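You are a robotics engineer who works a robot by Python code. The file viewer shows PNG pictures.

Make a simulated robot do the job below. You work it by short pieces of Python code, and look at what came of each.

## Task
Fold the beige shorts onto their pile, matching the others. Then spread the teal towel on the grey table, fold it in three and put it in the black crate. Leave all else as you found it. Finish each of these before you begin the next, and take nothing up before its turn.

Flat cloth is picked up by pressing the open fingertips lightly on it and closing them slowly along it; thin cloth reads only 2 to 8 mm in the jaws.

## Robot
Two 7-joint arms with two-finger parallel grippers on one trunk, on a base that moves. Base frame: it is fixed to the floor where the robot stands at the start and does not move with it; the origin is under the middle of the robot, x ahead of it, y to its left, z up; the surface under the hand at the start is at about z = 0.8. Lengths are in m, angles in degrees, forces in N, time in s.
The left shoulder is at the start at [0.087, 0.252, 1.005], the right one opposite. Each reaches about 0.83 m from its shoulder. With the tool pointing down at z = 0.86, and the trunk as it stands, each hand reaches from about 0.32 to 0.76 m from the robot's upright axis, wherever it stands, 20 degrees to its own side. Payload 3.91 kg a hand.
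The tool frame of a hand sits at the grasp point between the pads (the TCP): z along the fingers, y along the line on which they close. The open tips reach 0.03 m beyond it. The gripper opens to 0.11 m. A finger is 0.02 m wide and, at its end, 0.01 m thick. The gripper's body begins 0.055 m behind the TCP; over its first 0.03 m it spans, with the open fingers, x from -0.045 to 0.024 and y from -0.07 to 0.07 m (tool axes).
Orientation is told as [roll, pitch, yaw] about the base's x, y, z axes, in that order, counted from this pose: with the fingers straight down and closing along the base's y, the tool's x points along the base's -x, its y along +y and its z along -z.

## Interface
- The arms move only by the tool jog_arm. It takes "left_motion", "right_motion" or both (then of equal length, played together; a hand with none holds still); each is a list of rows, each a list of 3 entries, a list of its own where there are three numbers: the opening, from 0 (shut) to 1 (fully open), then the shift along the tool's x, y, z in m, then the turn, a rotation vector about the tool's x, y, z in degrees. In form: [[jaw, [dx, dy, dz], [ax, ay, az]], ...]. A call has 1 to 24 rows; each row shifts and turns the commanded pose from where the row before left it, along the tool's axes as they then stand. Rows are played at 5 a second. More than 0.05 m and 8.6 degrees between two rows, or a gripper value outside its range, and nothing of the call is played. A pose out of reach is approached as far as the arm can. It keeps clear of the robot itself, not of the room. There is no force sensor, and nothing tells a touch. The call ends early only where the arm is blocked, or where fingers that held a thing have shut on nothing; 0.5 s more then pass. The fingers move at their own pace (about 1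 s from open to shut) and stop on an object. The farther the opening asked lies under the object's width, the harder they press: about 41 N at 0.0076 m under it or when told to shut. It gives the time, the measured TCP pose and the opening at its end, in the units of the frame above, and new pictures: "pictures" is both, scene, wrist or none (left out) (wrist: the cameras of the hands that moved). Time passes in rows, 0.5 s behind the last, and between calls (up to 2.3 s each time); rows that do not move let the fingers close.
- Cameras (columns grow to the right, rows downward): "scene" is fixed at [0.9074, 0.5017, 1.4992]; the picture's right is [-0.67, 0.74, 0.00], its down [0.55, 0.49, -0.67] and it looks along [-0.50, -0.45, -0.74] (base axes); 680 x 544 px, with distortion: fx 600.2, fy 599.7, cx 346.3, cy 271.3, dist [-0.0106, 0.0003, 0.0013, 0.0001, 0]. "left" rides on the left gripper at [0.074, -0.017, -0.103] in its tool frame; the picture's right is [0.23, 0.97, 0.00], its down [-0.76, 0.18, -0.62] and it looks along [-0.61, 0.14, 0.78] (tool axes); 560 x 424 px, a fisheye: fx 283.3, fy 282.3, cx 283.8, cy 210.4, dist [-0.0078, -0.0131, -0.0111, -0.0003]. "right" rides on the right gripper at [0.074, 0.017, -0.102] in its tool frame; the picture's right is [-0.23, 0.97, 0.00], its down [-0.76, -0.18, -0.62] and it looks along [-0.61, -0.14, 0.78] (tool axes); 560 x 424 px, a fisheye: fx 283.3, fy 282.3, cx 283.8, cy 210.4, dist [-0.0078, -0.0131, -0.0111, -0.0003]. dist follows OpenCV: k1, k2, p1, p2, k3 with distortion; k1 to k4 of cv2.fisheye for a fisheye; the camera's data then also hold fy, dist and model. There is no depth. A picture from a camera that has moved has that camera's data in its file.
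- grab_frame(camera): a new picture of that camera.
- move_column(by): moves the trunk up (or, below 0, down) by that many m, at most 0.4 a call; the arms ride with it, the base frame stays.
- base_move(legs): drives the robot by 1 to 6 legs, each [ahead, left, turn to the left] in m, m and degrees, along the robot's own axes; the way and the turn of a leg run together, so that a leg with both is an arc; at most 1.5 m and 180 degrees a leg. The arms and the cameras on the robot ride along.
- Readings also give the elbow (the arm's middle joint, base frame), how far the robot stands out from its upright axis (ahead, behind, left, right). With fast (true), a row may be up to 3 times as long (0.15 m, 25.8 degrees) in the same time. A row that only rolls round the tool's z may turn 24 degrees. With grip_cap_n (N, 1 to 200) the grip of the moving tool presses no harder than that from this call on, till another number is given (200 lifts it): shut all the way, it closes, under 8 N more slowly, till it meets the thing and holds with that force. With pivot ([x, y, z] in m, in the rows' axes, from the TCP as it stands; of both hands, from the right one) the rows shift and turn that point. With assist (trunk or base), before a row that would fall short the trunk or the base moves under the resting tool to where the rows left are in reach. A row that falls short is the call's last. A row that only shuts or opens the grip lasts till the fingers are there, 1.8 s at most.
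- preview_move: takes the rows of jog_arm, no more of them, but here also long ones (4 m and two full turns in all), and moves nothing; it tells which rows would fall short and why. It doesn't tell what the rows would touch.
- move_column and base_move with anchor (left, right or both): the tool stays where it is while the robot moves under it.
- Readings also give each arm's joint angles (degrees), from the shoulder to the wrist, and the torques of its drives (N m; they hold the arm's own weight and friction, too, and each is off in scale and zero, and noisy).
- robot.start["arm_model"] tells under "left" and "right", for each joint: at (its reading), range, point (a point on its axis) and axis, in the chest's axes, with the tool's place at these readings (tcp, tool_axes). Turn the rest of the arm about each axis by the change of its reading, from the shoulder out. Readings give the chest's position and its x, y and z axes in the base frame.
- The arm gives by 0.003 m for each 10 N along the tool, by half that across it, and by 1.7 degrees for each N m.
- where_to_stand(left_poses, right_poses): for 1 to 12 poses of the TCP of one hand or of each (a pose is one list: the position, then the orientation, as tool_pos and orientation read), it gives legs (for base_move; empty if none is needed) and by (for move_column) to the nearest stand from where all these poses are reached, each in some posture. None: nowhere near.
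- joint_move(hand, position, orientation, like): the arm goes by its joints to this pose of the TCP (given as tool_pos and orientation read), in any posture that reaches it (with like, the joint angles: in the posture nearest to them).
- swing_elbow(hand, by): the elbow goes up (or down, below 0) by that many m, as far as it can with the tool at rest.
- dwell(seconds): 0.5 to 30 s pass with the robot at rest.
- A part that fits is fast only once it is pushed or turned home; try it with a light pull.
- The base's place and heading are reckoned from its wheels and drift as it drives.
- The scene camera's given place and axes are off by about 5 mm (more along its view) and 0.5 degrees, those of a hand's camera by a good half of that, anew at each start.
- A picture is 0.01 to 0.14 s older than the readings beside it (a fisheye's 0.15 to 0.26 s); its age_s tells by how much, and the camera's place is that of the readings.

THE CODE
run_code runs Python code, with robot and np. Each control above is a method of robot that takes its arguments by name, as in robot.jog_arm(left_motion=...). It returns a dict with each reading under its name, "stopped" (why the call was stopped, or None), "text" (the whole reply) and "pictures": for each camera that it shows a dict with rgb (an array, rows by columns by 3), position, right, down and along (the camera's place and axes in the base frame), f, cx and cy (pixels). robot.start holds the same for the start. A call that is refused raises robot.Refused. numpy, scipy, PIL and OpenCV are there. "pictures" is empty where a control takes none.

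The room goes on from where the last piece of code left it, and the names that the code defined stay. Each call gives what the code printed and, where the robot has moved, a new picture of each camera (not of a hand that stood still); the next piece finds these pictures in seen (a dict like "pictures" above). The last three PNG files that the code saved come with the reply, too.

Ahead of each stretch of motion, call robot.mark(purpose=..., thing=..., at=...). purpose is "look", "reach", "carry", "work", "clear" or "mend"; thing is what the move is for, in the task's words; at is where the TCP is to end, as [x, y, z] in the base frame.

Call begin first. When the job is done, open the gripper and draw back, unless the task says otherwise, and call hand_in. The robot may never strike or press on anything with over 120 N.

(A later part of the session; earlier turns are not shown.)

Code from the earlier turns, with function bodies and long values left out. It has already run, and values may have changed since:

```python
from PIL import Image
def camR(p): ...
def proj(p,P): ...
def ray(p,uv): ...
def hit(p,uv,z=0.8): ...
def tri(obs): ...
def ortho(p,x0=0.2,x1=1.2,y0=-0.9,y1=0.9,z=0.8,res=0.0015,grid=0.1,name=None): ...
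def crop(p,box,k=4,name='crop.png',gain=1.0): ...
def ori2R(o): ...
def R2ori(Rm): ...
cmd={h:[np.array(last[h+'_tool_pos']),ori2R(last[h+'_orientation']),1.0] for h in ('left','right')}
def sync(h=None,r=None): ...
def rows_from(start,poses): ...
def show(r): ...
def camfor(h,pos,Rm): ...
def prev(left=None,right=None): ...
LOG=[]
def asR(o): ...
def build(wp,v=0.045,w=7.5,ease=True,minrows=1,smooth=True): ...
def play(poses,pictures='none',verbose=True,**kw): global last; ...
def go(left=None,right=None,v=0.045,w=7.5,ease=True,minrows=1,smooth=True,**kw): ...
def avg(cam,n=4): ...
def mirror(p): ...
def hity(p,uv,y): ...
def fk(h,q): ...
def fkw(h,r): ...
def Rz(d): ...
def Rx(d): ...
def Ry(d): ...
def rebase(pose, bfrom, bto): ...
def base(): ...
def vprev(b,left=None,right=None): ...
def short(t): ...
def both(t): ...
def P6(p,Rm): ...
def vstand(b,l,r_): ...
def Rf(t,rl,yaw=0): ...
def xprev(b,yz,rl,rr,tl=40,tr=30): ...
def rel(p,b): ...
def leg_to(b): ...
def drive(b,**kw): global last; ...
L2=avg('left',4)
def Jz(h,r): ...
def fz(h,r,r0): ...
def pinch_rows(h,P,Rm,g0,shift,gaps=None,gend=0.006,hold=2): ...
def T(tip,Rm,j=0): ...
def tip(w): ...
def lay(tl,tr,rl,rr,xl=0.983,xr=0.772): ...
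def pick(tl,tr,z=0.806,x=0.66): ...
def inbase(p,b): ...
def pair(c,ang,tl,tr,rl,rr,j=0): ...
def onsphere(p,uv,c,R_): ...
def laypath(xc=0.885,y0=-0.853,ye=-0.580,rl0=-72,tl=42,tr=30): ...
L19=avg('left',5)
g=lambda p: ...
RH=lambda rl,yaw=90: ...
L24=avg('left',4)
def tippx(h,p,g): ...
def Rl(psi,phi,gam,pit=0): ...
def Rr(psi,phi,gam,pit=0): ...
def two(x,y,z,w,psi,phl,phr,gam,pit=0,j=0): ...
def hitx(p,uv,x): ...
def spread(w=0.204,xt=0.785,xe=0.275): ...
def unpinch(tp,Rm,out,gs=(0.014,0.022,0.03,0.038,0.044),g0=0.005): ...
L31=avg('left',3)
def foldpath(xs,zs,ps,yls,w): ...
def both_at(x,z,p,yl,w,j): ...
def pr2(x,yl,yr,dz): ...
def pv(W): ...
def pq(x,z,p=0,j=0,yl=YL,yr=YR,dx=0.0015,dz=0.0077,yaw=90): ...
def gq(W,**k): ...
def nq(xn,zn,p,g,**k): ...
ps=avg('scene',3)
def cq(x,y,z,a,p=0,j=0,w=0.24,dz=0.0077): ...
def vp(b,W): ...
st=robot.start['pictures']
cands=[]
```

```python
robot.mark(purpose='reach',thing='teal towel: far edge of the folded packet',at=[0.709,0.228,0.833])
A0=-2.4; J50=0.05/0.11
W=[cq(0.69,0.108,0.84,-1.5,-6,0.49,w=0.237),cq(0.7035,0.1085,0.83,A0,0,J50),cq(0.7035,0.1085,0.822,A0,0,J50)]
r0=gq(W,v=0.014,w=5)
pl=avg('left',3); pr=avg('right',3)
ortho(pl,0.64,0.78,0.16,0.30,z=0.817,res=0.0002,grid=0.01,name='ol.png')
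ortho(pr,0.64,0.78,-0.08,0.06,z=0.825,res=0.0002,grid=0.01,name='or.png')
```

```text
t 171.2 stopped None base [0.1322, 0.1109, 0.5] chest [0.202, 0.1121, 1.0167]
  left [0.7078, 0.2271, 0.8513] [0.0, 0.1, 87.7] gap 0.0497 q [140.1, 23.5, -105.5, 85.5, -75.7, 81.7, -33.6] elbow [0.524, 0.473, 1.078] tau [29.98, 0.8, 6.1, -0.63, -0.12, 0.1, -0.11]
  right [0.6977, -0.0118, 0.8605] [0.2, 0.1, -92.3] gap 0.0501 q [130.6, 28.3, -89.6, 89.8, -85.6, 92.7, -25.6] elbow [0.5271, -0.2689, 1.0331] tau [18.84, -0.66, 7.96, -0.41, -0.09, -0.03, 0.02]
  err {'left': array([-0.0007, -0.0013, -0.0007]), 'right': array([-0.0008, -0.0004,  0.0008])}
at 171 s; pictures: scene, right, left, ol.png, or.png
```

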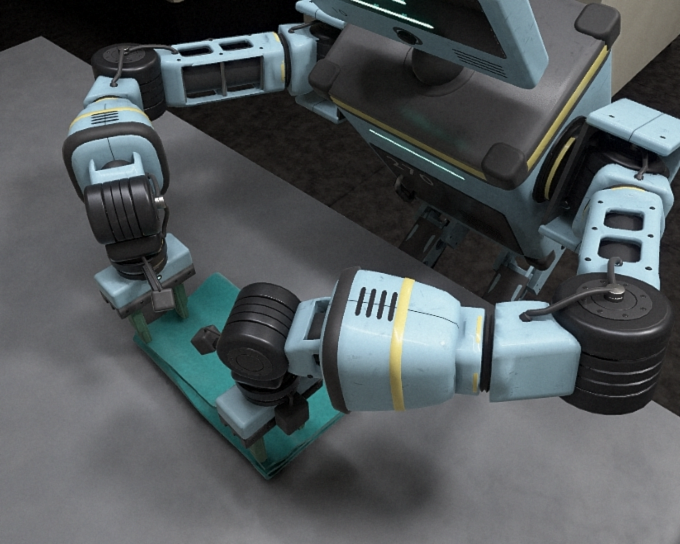

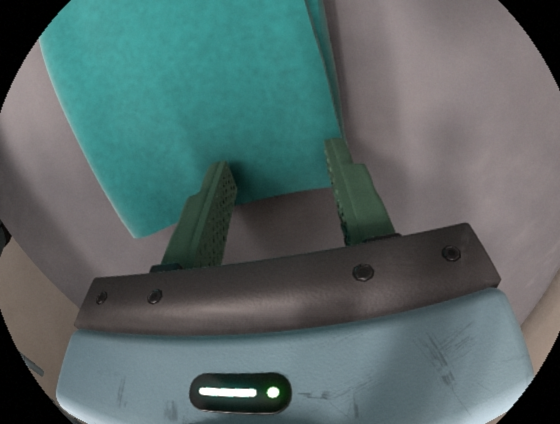

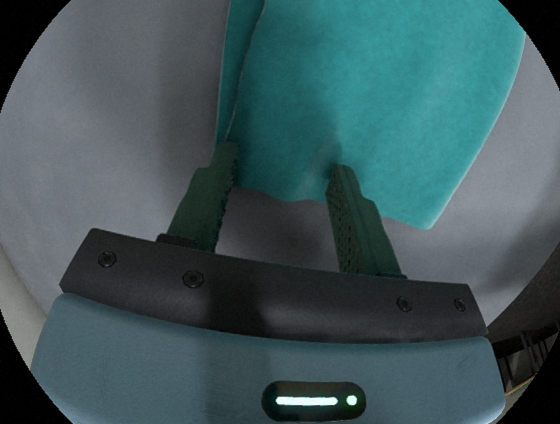

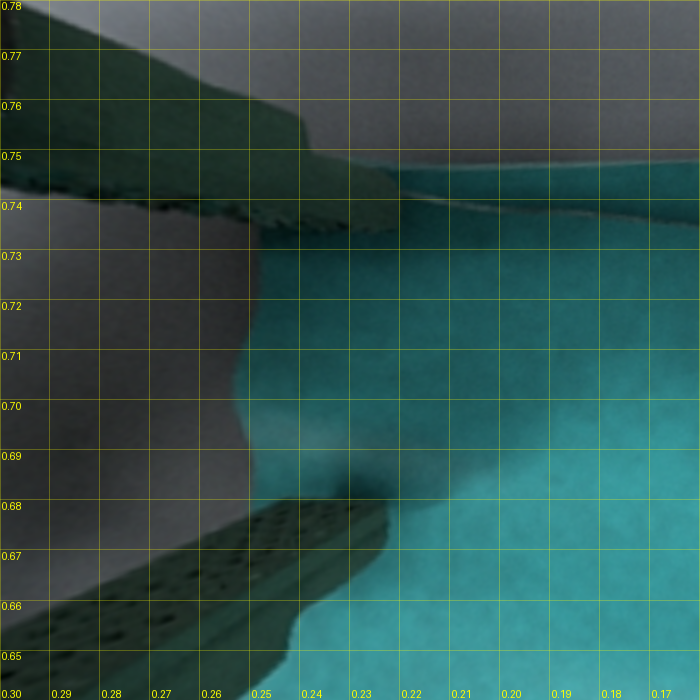

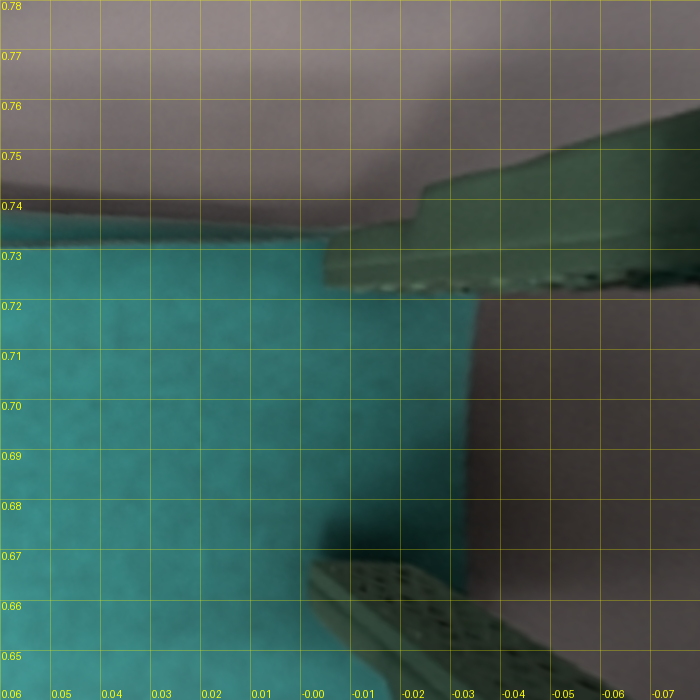

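```python
W=[cq(0.7005,0.1085,0.814,A0,0,J50,w=0.238),cq(0.7005,0.1085,0.8035,A0,0,J50,w=0.238,dz=0.0075)]
r=gq(W,v=0.009)
print('force',fz('left',r,r0),fz('right',r,r0))
pl=avg('left',3); pr=avg('right',3)
crop(pl,(170,40,420,260),3,'cl.png',1.6); crop(pr,(140,40,390,260),3,'cr.png',1.6)
```

```text
t 172.3 stopped None base [0.1322, 0.1108, 0.5] chest [0.2015, 0.1121, 1.017]
  left [0.705, 0.2259, 0.8362] [-0.3, 0.1, 87.7] gap 0.0497 q [138.7, 23.7, -106.0, 86.4, -77.2, 80.2, -32.7] elbow [0.525, 0.474, 1.0702] tau [24.45, -0.77, 4.97, -0.49, -0.02, 0.23, -0.2]
  right [0.6942, -0.0102, 0.8441] [0.3, 0.1, -92.4] gap 0.0499 q [129.0, 28.6, -90.2, 91.0, -87.1, 91.2, -24.7] elbow [0.5268, -0.2701, 1.0238] tau [16.09, -1.95, 6.14, -0.06, 0.2, -0.09, 0.0]
  err {'left': array([-0.0005, -0.0015,  0.0027]), 'right': array([-0.0013,  0.0002,  0.0031])}
force 8.965612902527134 5.694919511181886
at 172 s; pictures: scene, right, left, cl.png, cr.png
```

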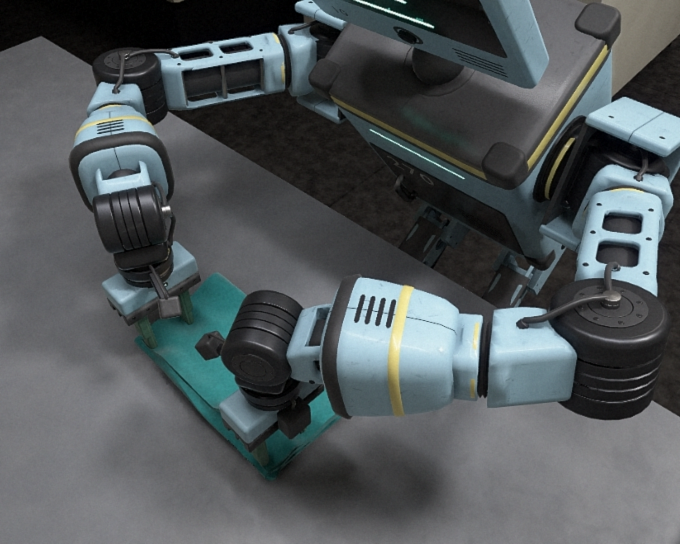

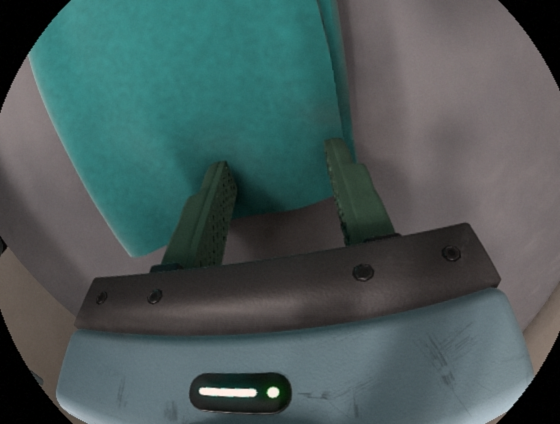

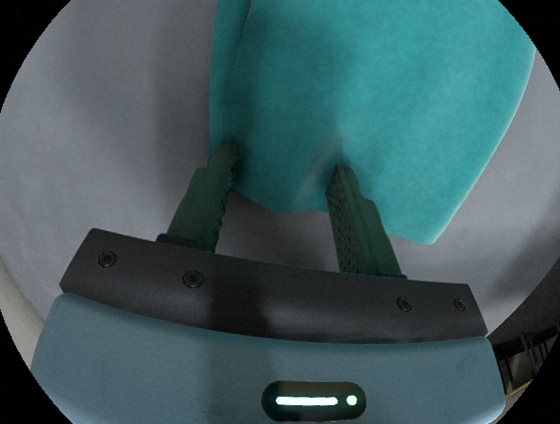

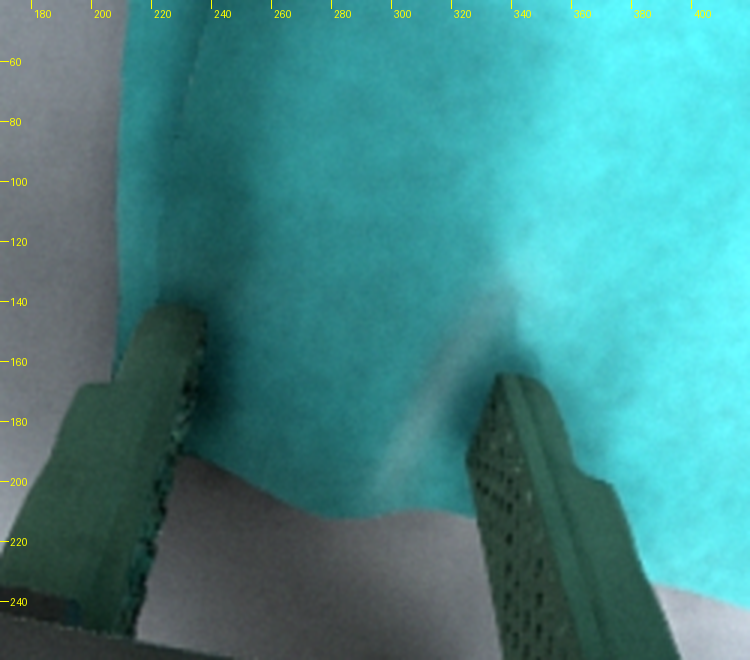

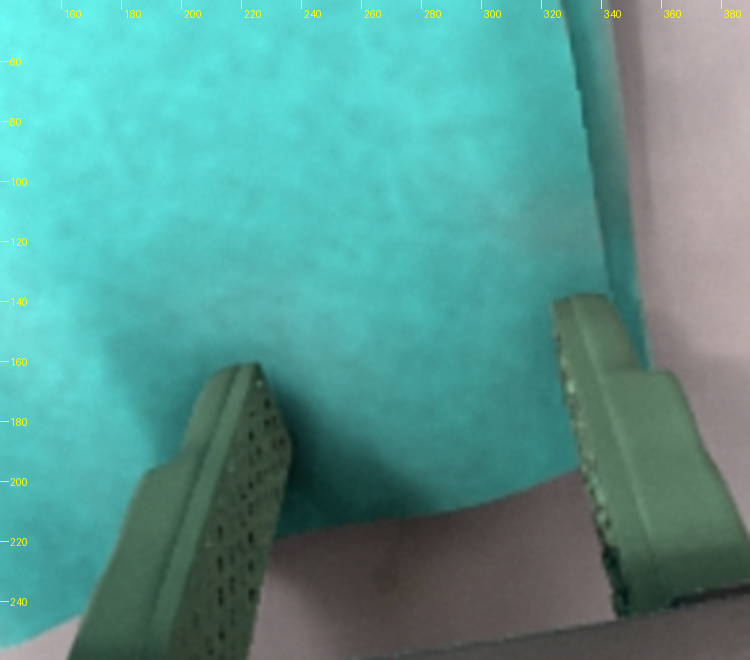

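```python
G3=[.0455,.041,.036,.031,.026,.021]
rows={h:pinch_rows(h,cmd[h][0]+[0,0,dz],cmd[h][1],0.05,[0,0,0],gaps=G3,gend=0.012) for h,dz in (('left',0),('right',-0.0005))}
r=play(rows)
pl=avg('left',3); pr=avg('right',3); ps=avg('scene',3)
crop(pl,(150,20,450,270),3,'cl.png',1.6); crop(pr,(110,20,410,270),3,'cr.png',1.6)
crop(ps,(220,400,350,490),7,'c.png',1.6)
```

```text
t 176.0 stopped None base [0.1322, 0.1109, 0.5] chest [0.2015, 0.1122, 1.017]
  left [0.7043, 0.226, 0.8368] [-0.3, -0.1, 87.6] gap 0.0097 q [138.8, 23.6, -106.0, 86.5, -77.2, 80.5, -32.7] elbow [0.5251, 0.4732, 1.07] tau [24.35, 0.42, 5.17, -0.16, -0.25, 0.07, -0.16]
  right [0.6947, -0.0097, 0.8432] [0.2, -0.2, -92.4] gap 0.0096 q [129.0, 28.2, -90.3, 90.7, -87.2, 91.5, -24.7] elbow [0.528, -0.2691, 1.024] tau [15.89, -1.68, 5.98, -0.04, 0.2, -0.02, 0.05]
  err {'left': array([-0.0012, -0.0014,  0.0033]), 'right': array([-0.0008,  0.0007,  0.0027])}
at 176 s; pictures: scene, right, left, cl.png, cr.png, c.png
```

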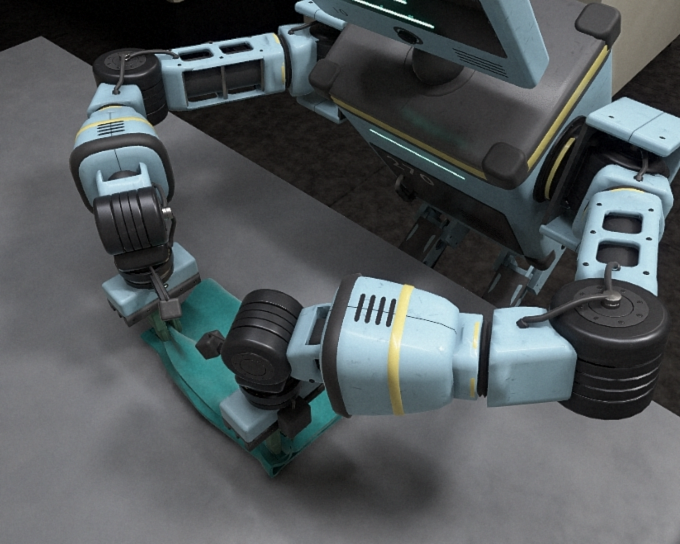

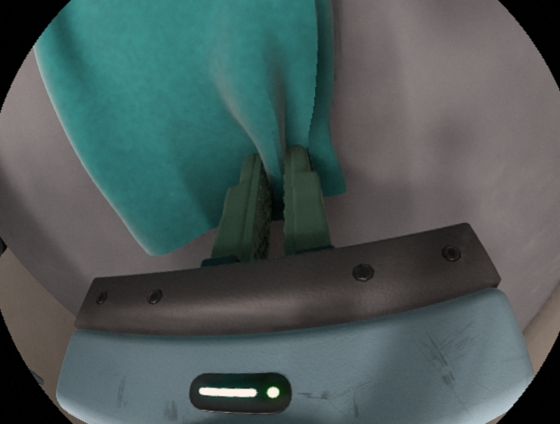

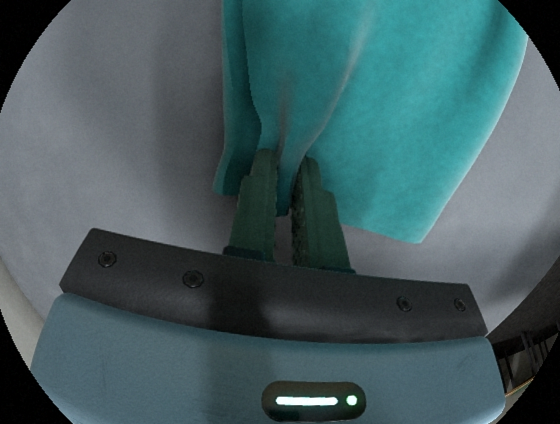

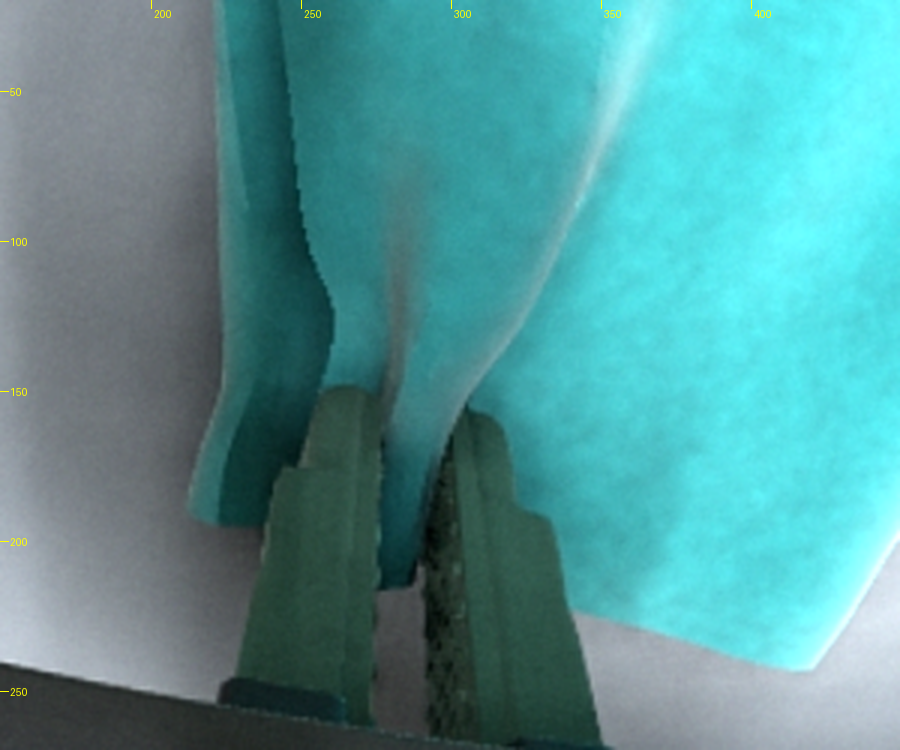

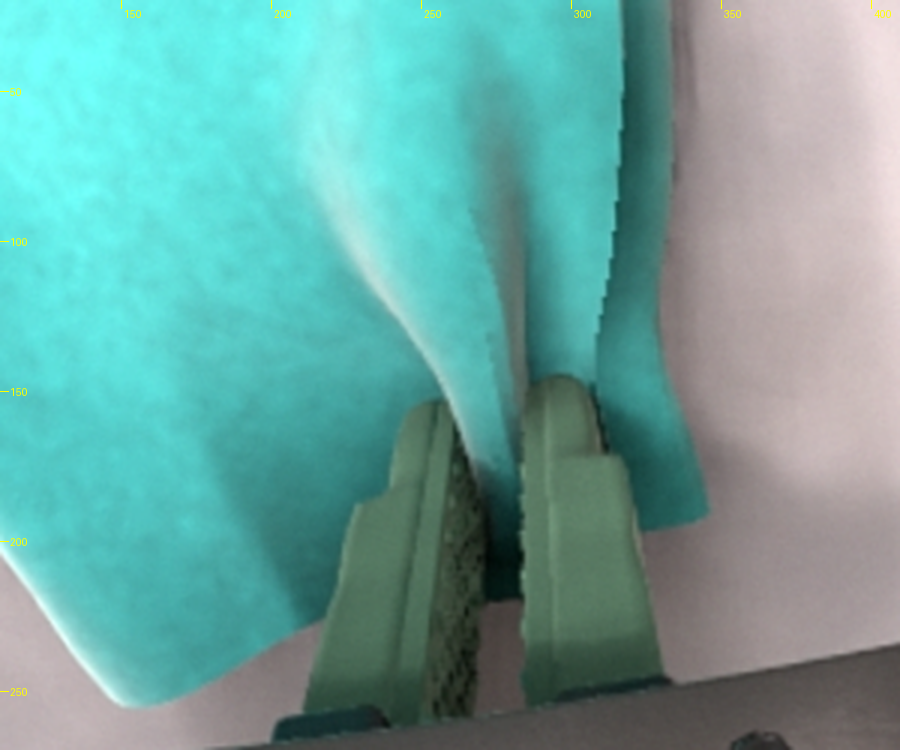

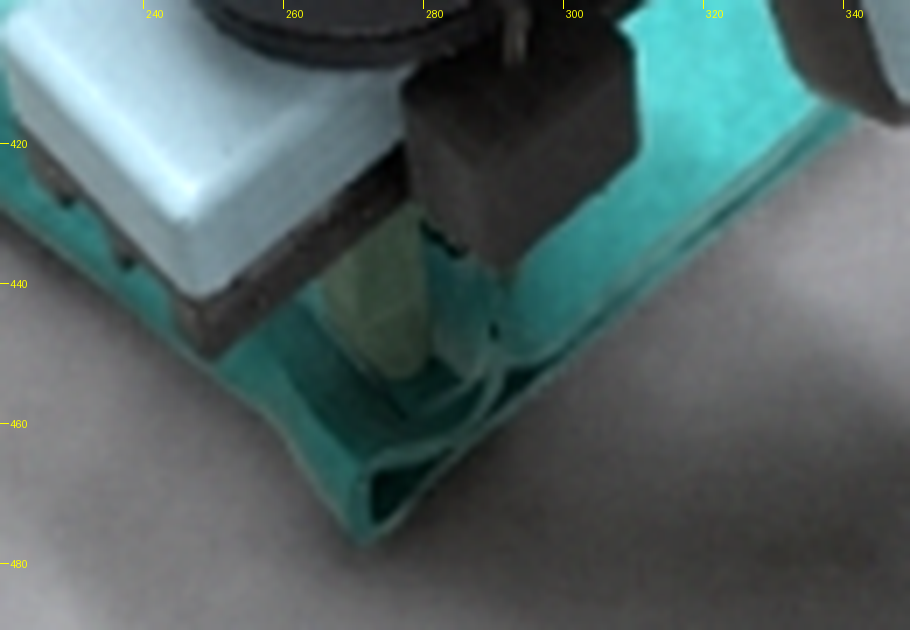

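```python
robot.mark(purpose='mend',thing='teal towel: grip anew round the whole folded edge',at=[0.742,0.228,0.833])
def nc(xn,yn,zn,a,p,g,w=0.238,dz=0.0075,j=None,dxr=0.0):
    """pose by the inner bottom edge of the near finger (centre between hands)"""
    u=Rz(a)@Ry(p)@np.array([1,0,0.]); c=np.array([xn,yn,zn])+g/2*u
    L,R=cq(c[0],c[1],c[2],a,p,g/0.11 if j is None else j,w=w,dz=dz)
    return L,(R[0]+Rz(a)@np.array([dxr,0,0]),R[1],R[2])
W=[cq(0.7005,0.1085,0.8042,A0,0,g/0.11,w=0.238,dz=0.0072) for g in (0.02,0.028,0.036,0.044,0.051)]
W+=[cq(0.7005,0.1085,0.806,A0,0,0.051/0.11,w=0.238),cq(0.7015,0.1085,0.82,A0,0,0.051/0.11,w=0.238),cq(0.712,0.108,0.834,A0,2,0.051/0.11,w=0.238),
    nc(0.703,0.108,0.837,A0,5,0.05),nc(0.709,0.108,0.832,A0,7,0.05)]
print(pv(W+[nc(0.709,0.108,0.803,A0,7,0.05)]))
r0=play({'left':[w[0] for w in W],'right':[w[1] for w in W]})
pl=avg('left',3); pr=avg('right',3); ps=avg('scene',3)
ortho(pl,0.56,0.80,0.10,0.30,z=0.812,res=0.0003,grid=0.01,name='ol.png')
ortho(pr,0.56,0.80,-0.08,0.12,z=0.820,res=0.0003,grid=0.01,name='or.png')
crop(ps,(220,380,370,490),6,'c.png',1.6)
```

```text
ok
t 179.5 stopped None base [0.1322, 0.1109, 0.5] chest [0.2019, 0.1123, 1.0169]
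  left [0.7418, 0.2248, 0.8588] [7.1, 0.0, 87.8] gap 0.0511 q [137.2, 16.3, -103.5, 66.5, -70.6, 90.3, -44.5] elbow [0.538, 0.432, 1.0651] tau [30.12, 0.77, 5.38, -0.65, 0.04, 0.21, -0.15]
  right [0.7313, -0.0117, 0.8667] [-7.2, 0.3, -92.4] gap 0.0513 q [129.8, 21.8, -88.4, 72.4, -81.1, 98.3, -35.8] elbow [0.5401, -0.2331, 1.0311] tau [20.05, -0.95, 7.36, -0.09, 0.04, 0.06, 0.02]
  err {'left': array([-0.0006, -0.0009,  0.0001]), 'right': array([-0.0012,  0.0004,  0.0005])}
at 180 s; pictures: scene, right, left, ol.png, or.png, c.png
```

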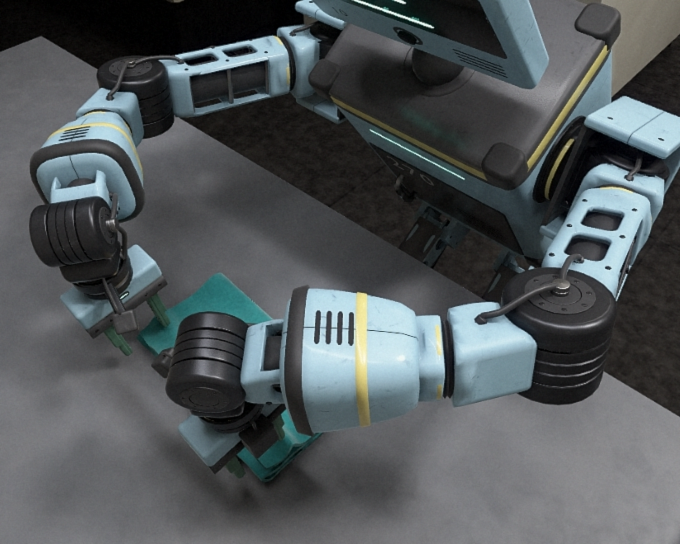

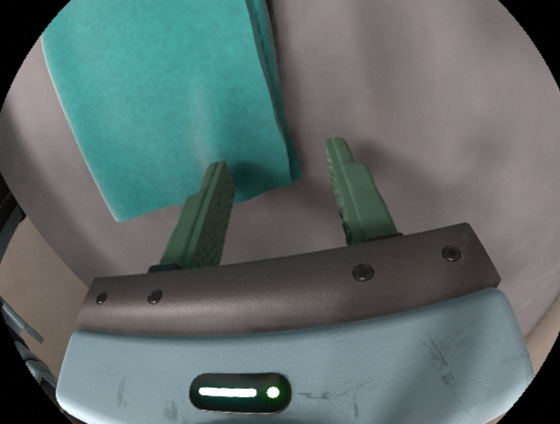

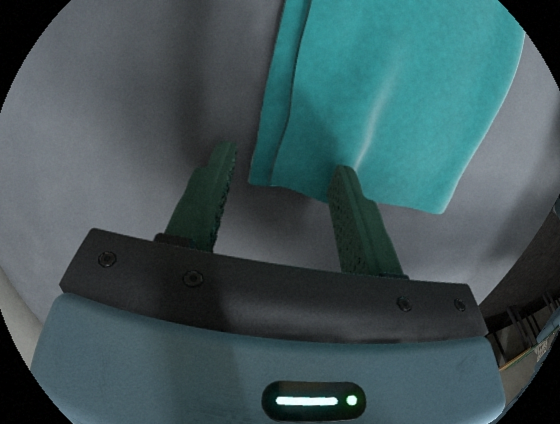

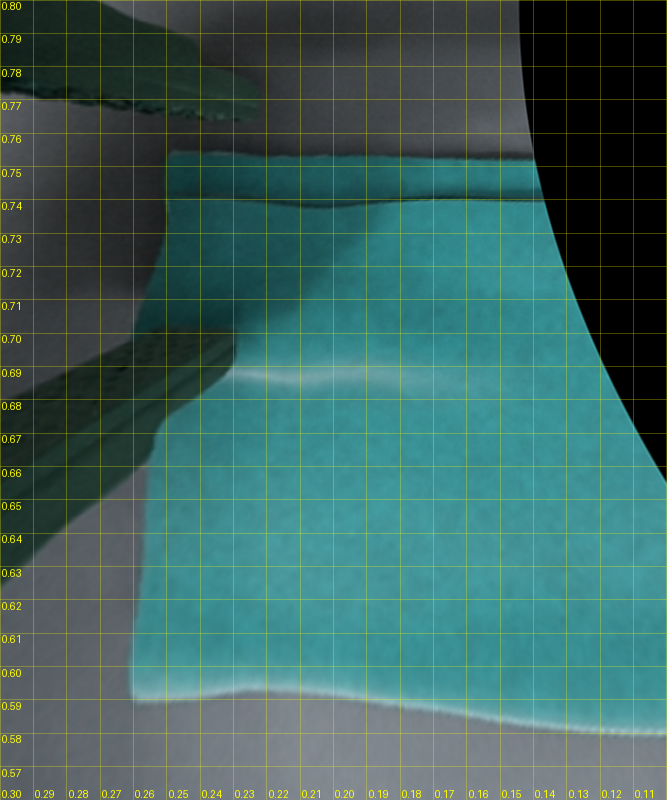

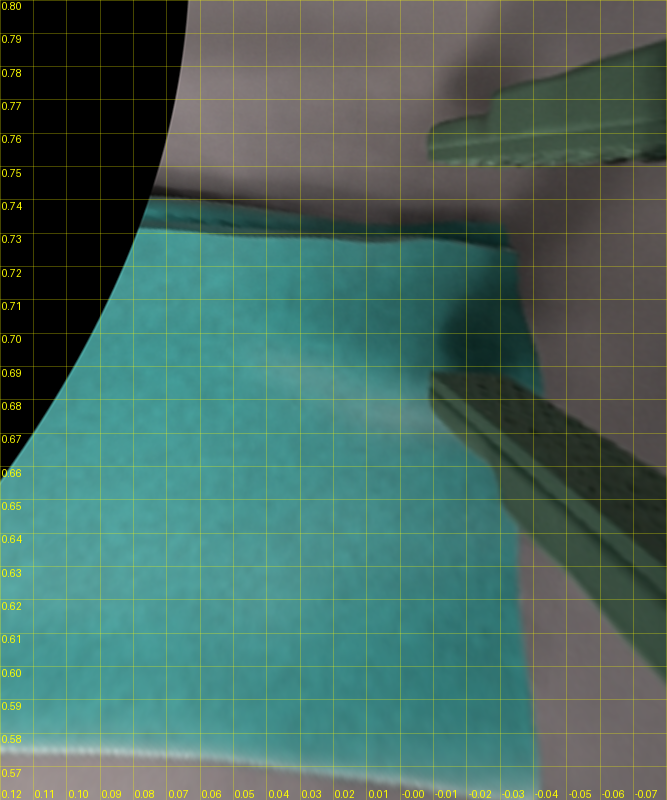

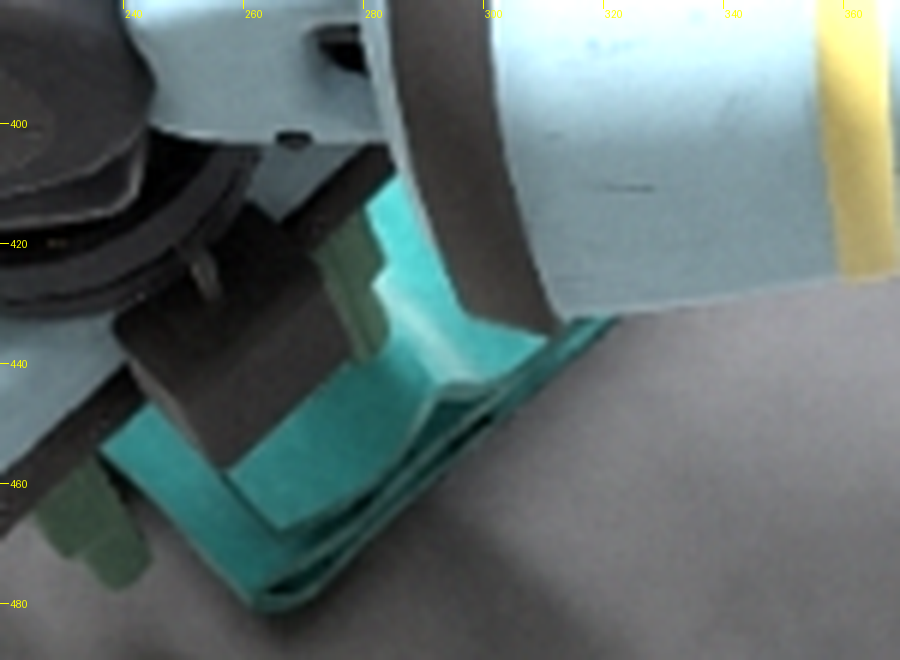

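```python
A1=-3.3
W=[nc(0.711,0.1085,0.816,A1,7,0.05),nc(0.711,0.1085,0.8037,A1,7,0.05,dz=0.0073)]
r=gq(W,v=0.011)
print('force',fz('left',r,r0),fz('right',r,r0))
pl=avg('left',3); pr=avg('right',3); ps=avg('scene',3)
crop(pl,(170,40,420,260),3,'cl.png',1.6); crop(pr,(140,40,390,260),3,'cr.png',1.6)
crop(ps,(220,400,350,500),7,'c.png',1.6)
```

```text
t 180.7 stopped None base [0.1322, 0.1109, 0.5] chest [0.2008, 0.1123, 1.0184]
  left [0.7451, 0.2247, 0.8321] [7.0, 0.1, 86.9] gap 0.0512 q [135.0, 15.7, -105.3, 65.7, -71.3, 87.4, -46.1] elbow [0.5408, 0.4291, 1.0541] tau [27.43, -0.44, 5.21, -0.74, -0.06, 0.14, -0.19]
  right [0.7318, -0.0121, 0.8401] [-6.9, 0.0, -93.3] gap 0.0515 q [128.1, 22.1, -90.7, 73.0, -82.0, 95.0, -35.1] elbow [0.54, -0.2349, 1.0221] tau [18.26, -1.78, 6.48, -0.65, -0.03, 0.0, -0.04]
  err {'left': array([-0.0012, -0.001 ,  0.0017]), 'right': array([-0.0008, -0.0002,  0.0024])}
force 4.124880890796216 3.3235867490079607
at 181 s; pictures: scene, right, left, cl.png, cr.png, c.png
```

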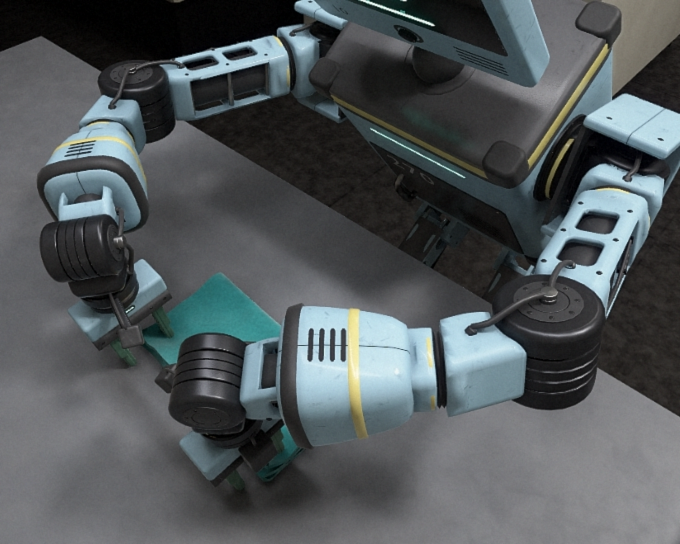

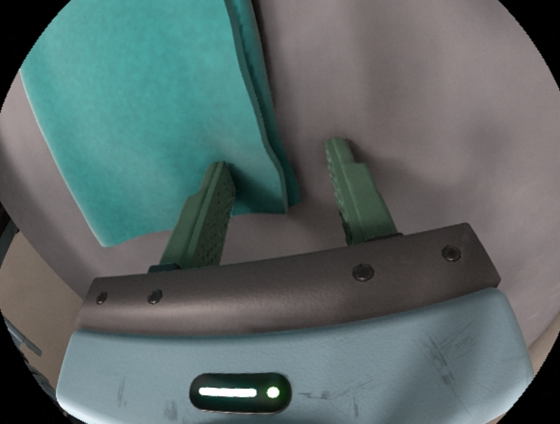

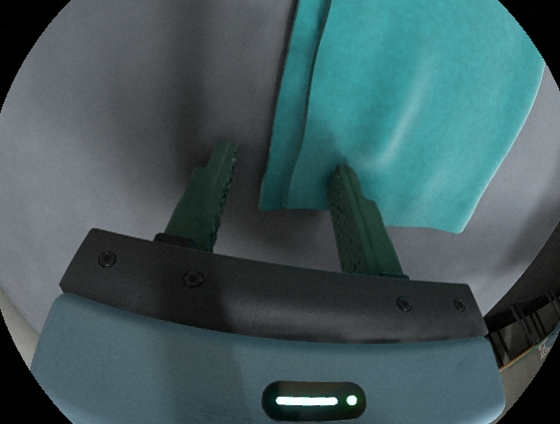

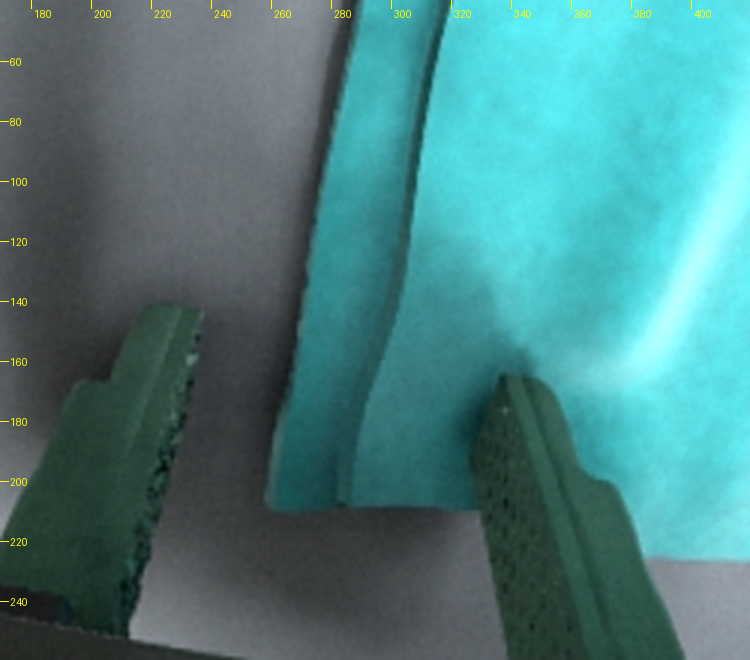

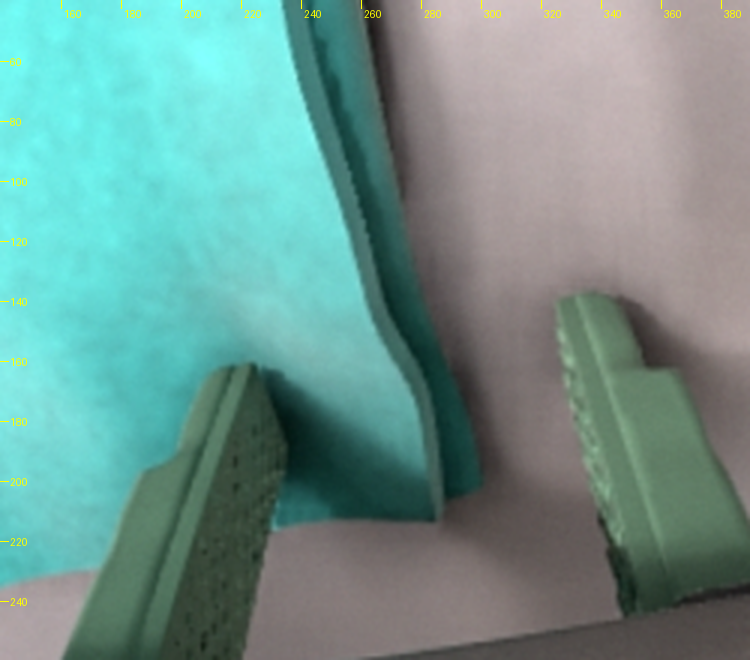

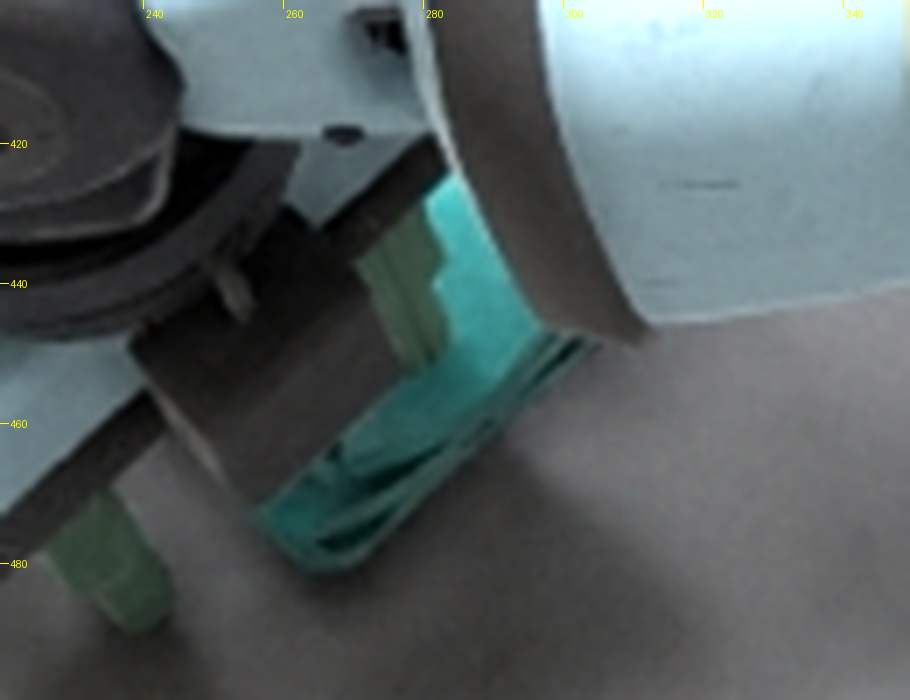

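```python
gs=[0.05,0.043,0.036,0.030,0.025,0.020,0.015,0.0,0.0]
ga=[0.044,0.037,0.031,0.025,0.020,0.015,0.010,0.008,0.008]
W=[nc(0.7105,0.1085,0.8031,A1,7,a,dz=0.0071,j=g/0.11) for a,g in zip(ga,gs)]
print(pv(W))
r=play({'left':[w[0] for w in W],'right':[w[1] for w in W]})
pl=avg('left',3); pr=avg('right',3); ps=avg('scene',3)
crop(pl,(150,20,450,270),3,'cl.png',1.6); crop(pr,(110,20,410,270),3,'cr.png',1.6)
crop(ps,(220,400,350,500),7,'c.png',1.6)
```

```text
ok
t 187.6 stopped None base [0.1322, 0.1109, 0.5] chest [0.2008, 0.1122, 1.0183]
  left [0.725, 0.2254, 0.8367] [6.9, 0.0, 86.8] gap 0.0074 q [136.2, 18.6, -105.0, 73.0, -71.5, 86.7, -42.0] elbow [0.5361, 0.4452, 1.06] tau [24.44, 0.81, 4.14, -0.1, -0.08, 0.38, -0.17]
  right [0.7106, -0.0101, 0.8427] [-6.7, -0.1, -93.2] gap 0.0072 q [128.3, 24.4, -90.4, 79.7, -81.8, 94.8, -30.8] elbow [0.5359, -0.2482, 1.0232] tau [17.19, -1.16, 5.49, -0.29, 0.02, 0.18, 0.03]
  err {'left': array([ 0.    , -0.0015,  0.0043]), 'right': array([-0.0007,  0.0006,  0.0032])}
at 188 s; pictures: scene, right, left, cl.png, cr.png, c.png
```

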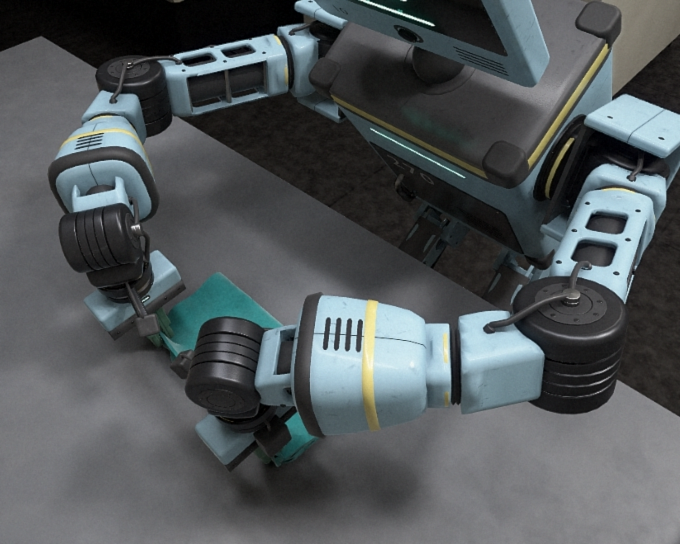

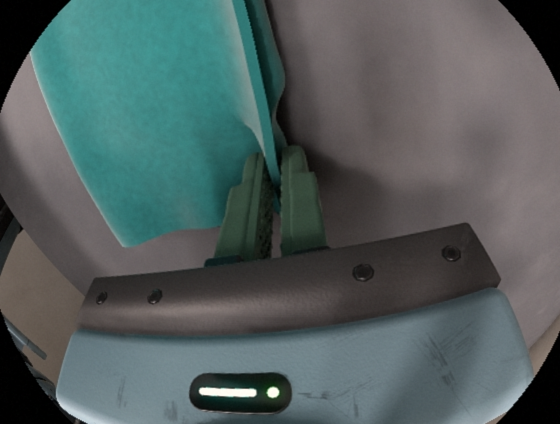

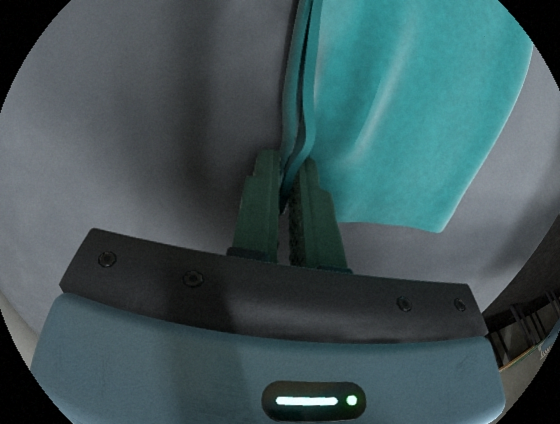

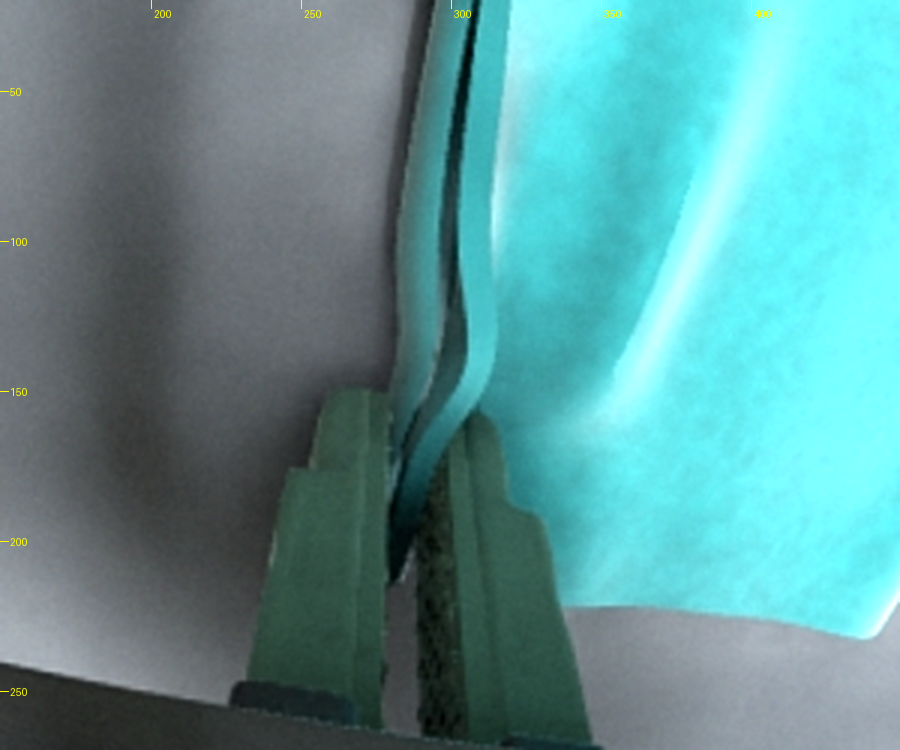

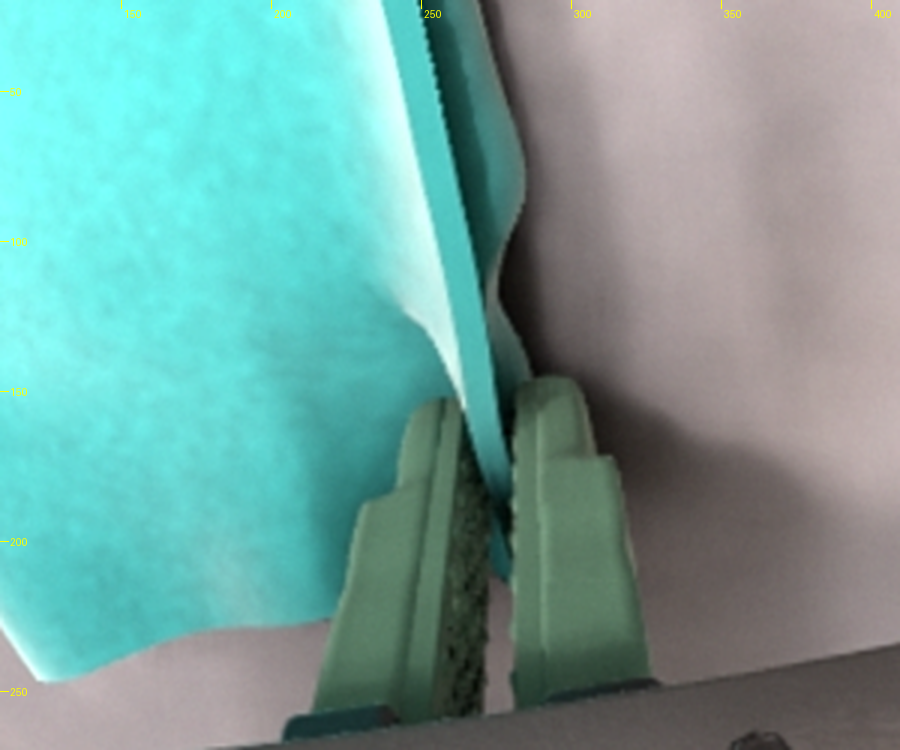

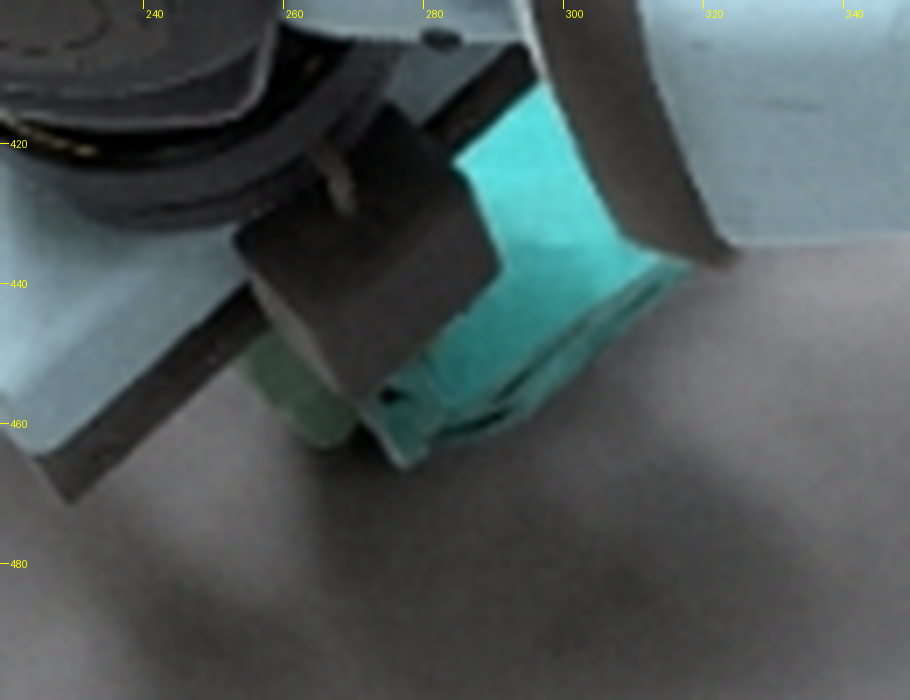

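```python
w0=0.238
def cc(x,y,z,a,p=0,j=0,w=w0): return cq(x,y,z,a,p,j,w=w,dz=0.0075)
def rb(w,b): return tuple(rebase(q,b,base()) for q in w)
for b in ([0.12,0.49,45],[0.12,0.51,42],[0.13,0.52,40],[0.12,0.53,45]):
  for xc in (0.575,0.59,0.61):
    top=rb(cc(xc,0.75,1.07,90,0),b)
    up=[cc(0.708,0.1085,0.83,A1,7),cc(0.665,0.108,0.90,A1,4),cc(0.635,0.10,0.975,3,0),top]
    dn=[rb(w,b) for w in [cc(xc,0.74,0.95,90,0),cc(xc,0.80,0.88,90,3),cc(xc,0.86,0.808,90,7),cc(xc,0.885,0.808,90,7,0.5),cc(xc,0.87,0.93,90,0,0.55),cc(xc,0.83,1.0,80,0,0.55)]]
    print(b,xc,np.round((tip(top[0])+tip(top[1]))/2,3),pv(up+dn))
```

```text
[0.12, 0.49, 45] 0.575 [ 0.639 -0.023  1.074] ok
[0.12, 0.49, 45] 0.59 [ 0.65  -0.033  1.074] ok
[0.12, 0.49, 45] 0.61 [ 0.664 -0.047  1.074] right r8 the arm is stretched 0.013/0.0
[0.12, 0.51, 42] 0.575 [ 0.632 -0.011  1.074] ok
[0.12, 0.51, 42] 0.59 [ 0.643 -0.021  1.074] ok
[0.12, 0.51, 42] 0.61 [ 0.658 -0.034  1.074] right r8 the arm is stretched 0.01/0.0
[0.13, 0.52, 40] 0.575 [0.622 0.005 1.074] left r4  meet the robot's body 0.022/5.0
[0.13, 0.52, 40] 0.59 [ 0.633 -0.004  1.074] ok
[0.13, 0.52, 40] 0.61 [ 0.649 -0.017  1.074] right r8 the arm is stretched 0.004/0.0
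[0.12, 0.53, 45] 0.575 [ 0.611 -0.051  1.074] left r4  meet the robot's body 0.034/6.0
[0.12, 0.53, 45] 0.59 [ 0.622 -0.062  1.074] left r4  meet the robot's body 0.024/4.0
[0.12, 0.53, 45] 0.61 [ 0.636 -0.076  1.074] ok
at 188 s; pictures: scene
```

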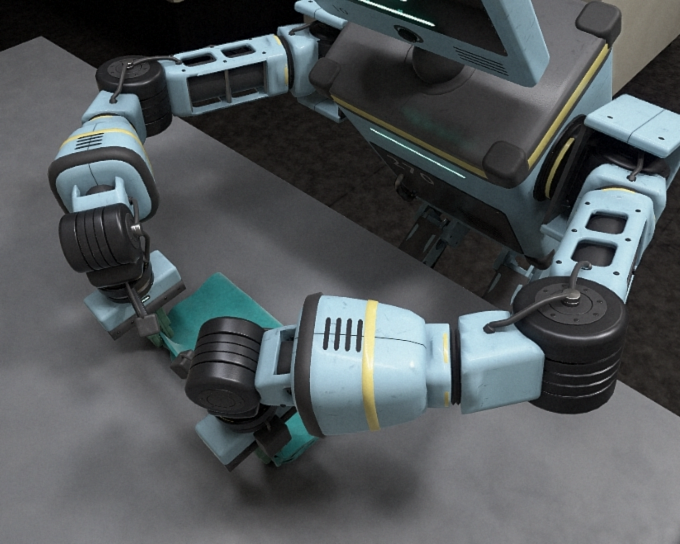

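```python
B1=[0.12,0.50,44]; XC=0.585
top=rb(cc(XC,0.75,1.07,90,0),B1); ct=(tip(top[0])+tip(top[1]))/2; at=90-B1[2]+base()[2]
print(ct,at)
up=[cc(0.709,0.1085,0.828,A1,7),cc(0.668,0.108,0.895,A1,4),cc(0.638,0.10,0.965,0,1),cc(0.634,0.07,1.02,13,0),cc(0.638,0.025,1.055,30,0),top]
print(pv(up))
robot.mark(purpose='carry',thing='folded teal towel, to the black crate',at=[XC-0.119,0.86,0.84])
r=gq(up,v=0.028,w=6)
pl=avg('left',2); pr=avg('right',2); ps=avg('scene',3)
crop(ps,(60,100,400,400),3,'c.png',1.4)
```

```text
[ 0.64158773 -0.02784128  1.07375   ] 46.5
ok
t 191.3 stopped None base [0.1322, 0.1109, 0.5] chest [0.2019, 0.112, 1.0176]
  left [0.554, 0.0529, 1.0996] [-0.1, 0.3, 136.5] gap 0.0065 q [163.9, 1.1, -87.6, 76.8, -52.9, 100.5, 36.2] elbow [0.476, 0.343, 1.2151] tau [21.72, 5.16, 4.62, -1.95, -0.08, 0.34, -0.04]
  right [0.7261, -0.1091, 1.108] [-0.1, -0.1, -43.8] gap 0.0065 q [154.6, 25.9, -88.5, 59.8, -73.5, 115.3, -97.9] elbow [0.493, -0.2559, 1.1591] tau [18.76, -1.79, 5.46, -1.84, -0.34, -0.12, -0.01]
  err {'left': array([-0.0013, -0.0012, -0.0004]), 'right': array([-0.0018,  0.0007,  0.0005])}
at 192 s; pictures: scene, right, left, c.png
```

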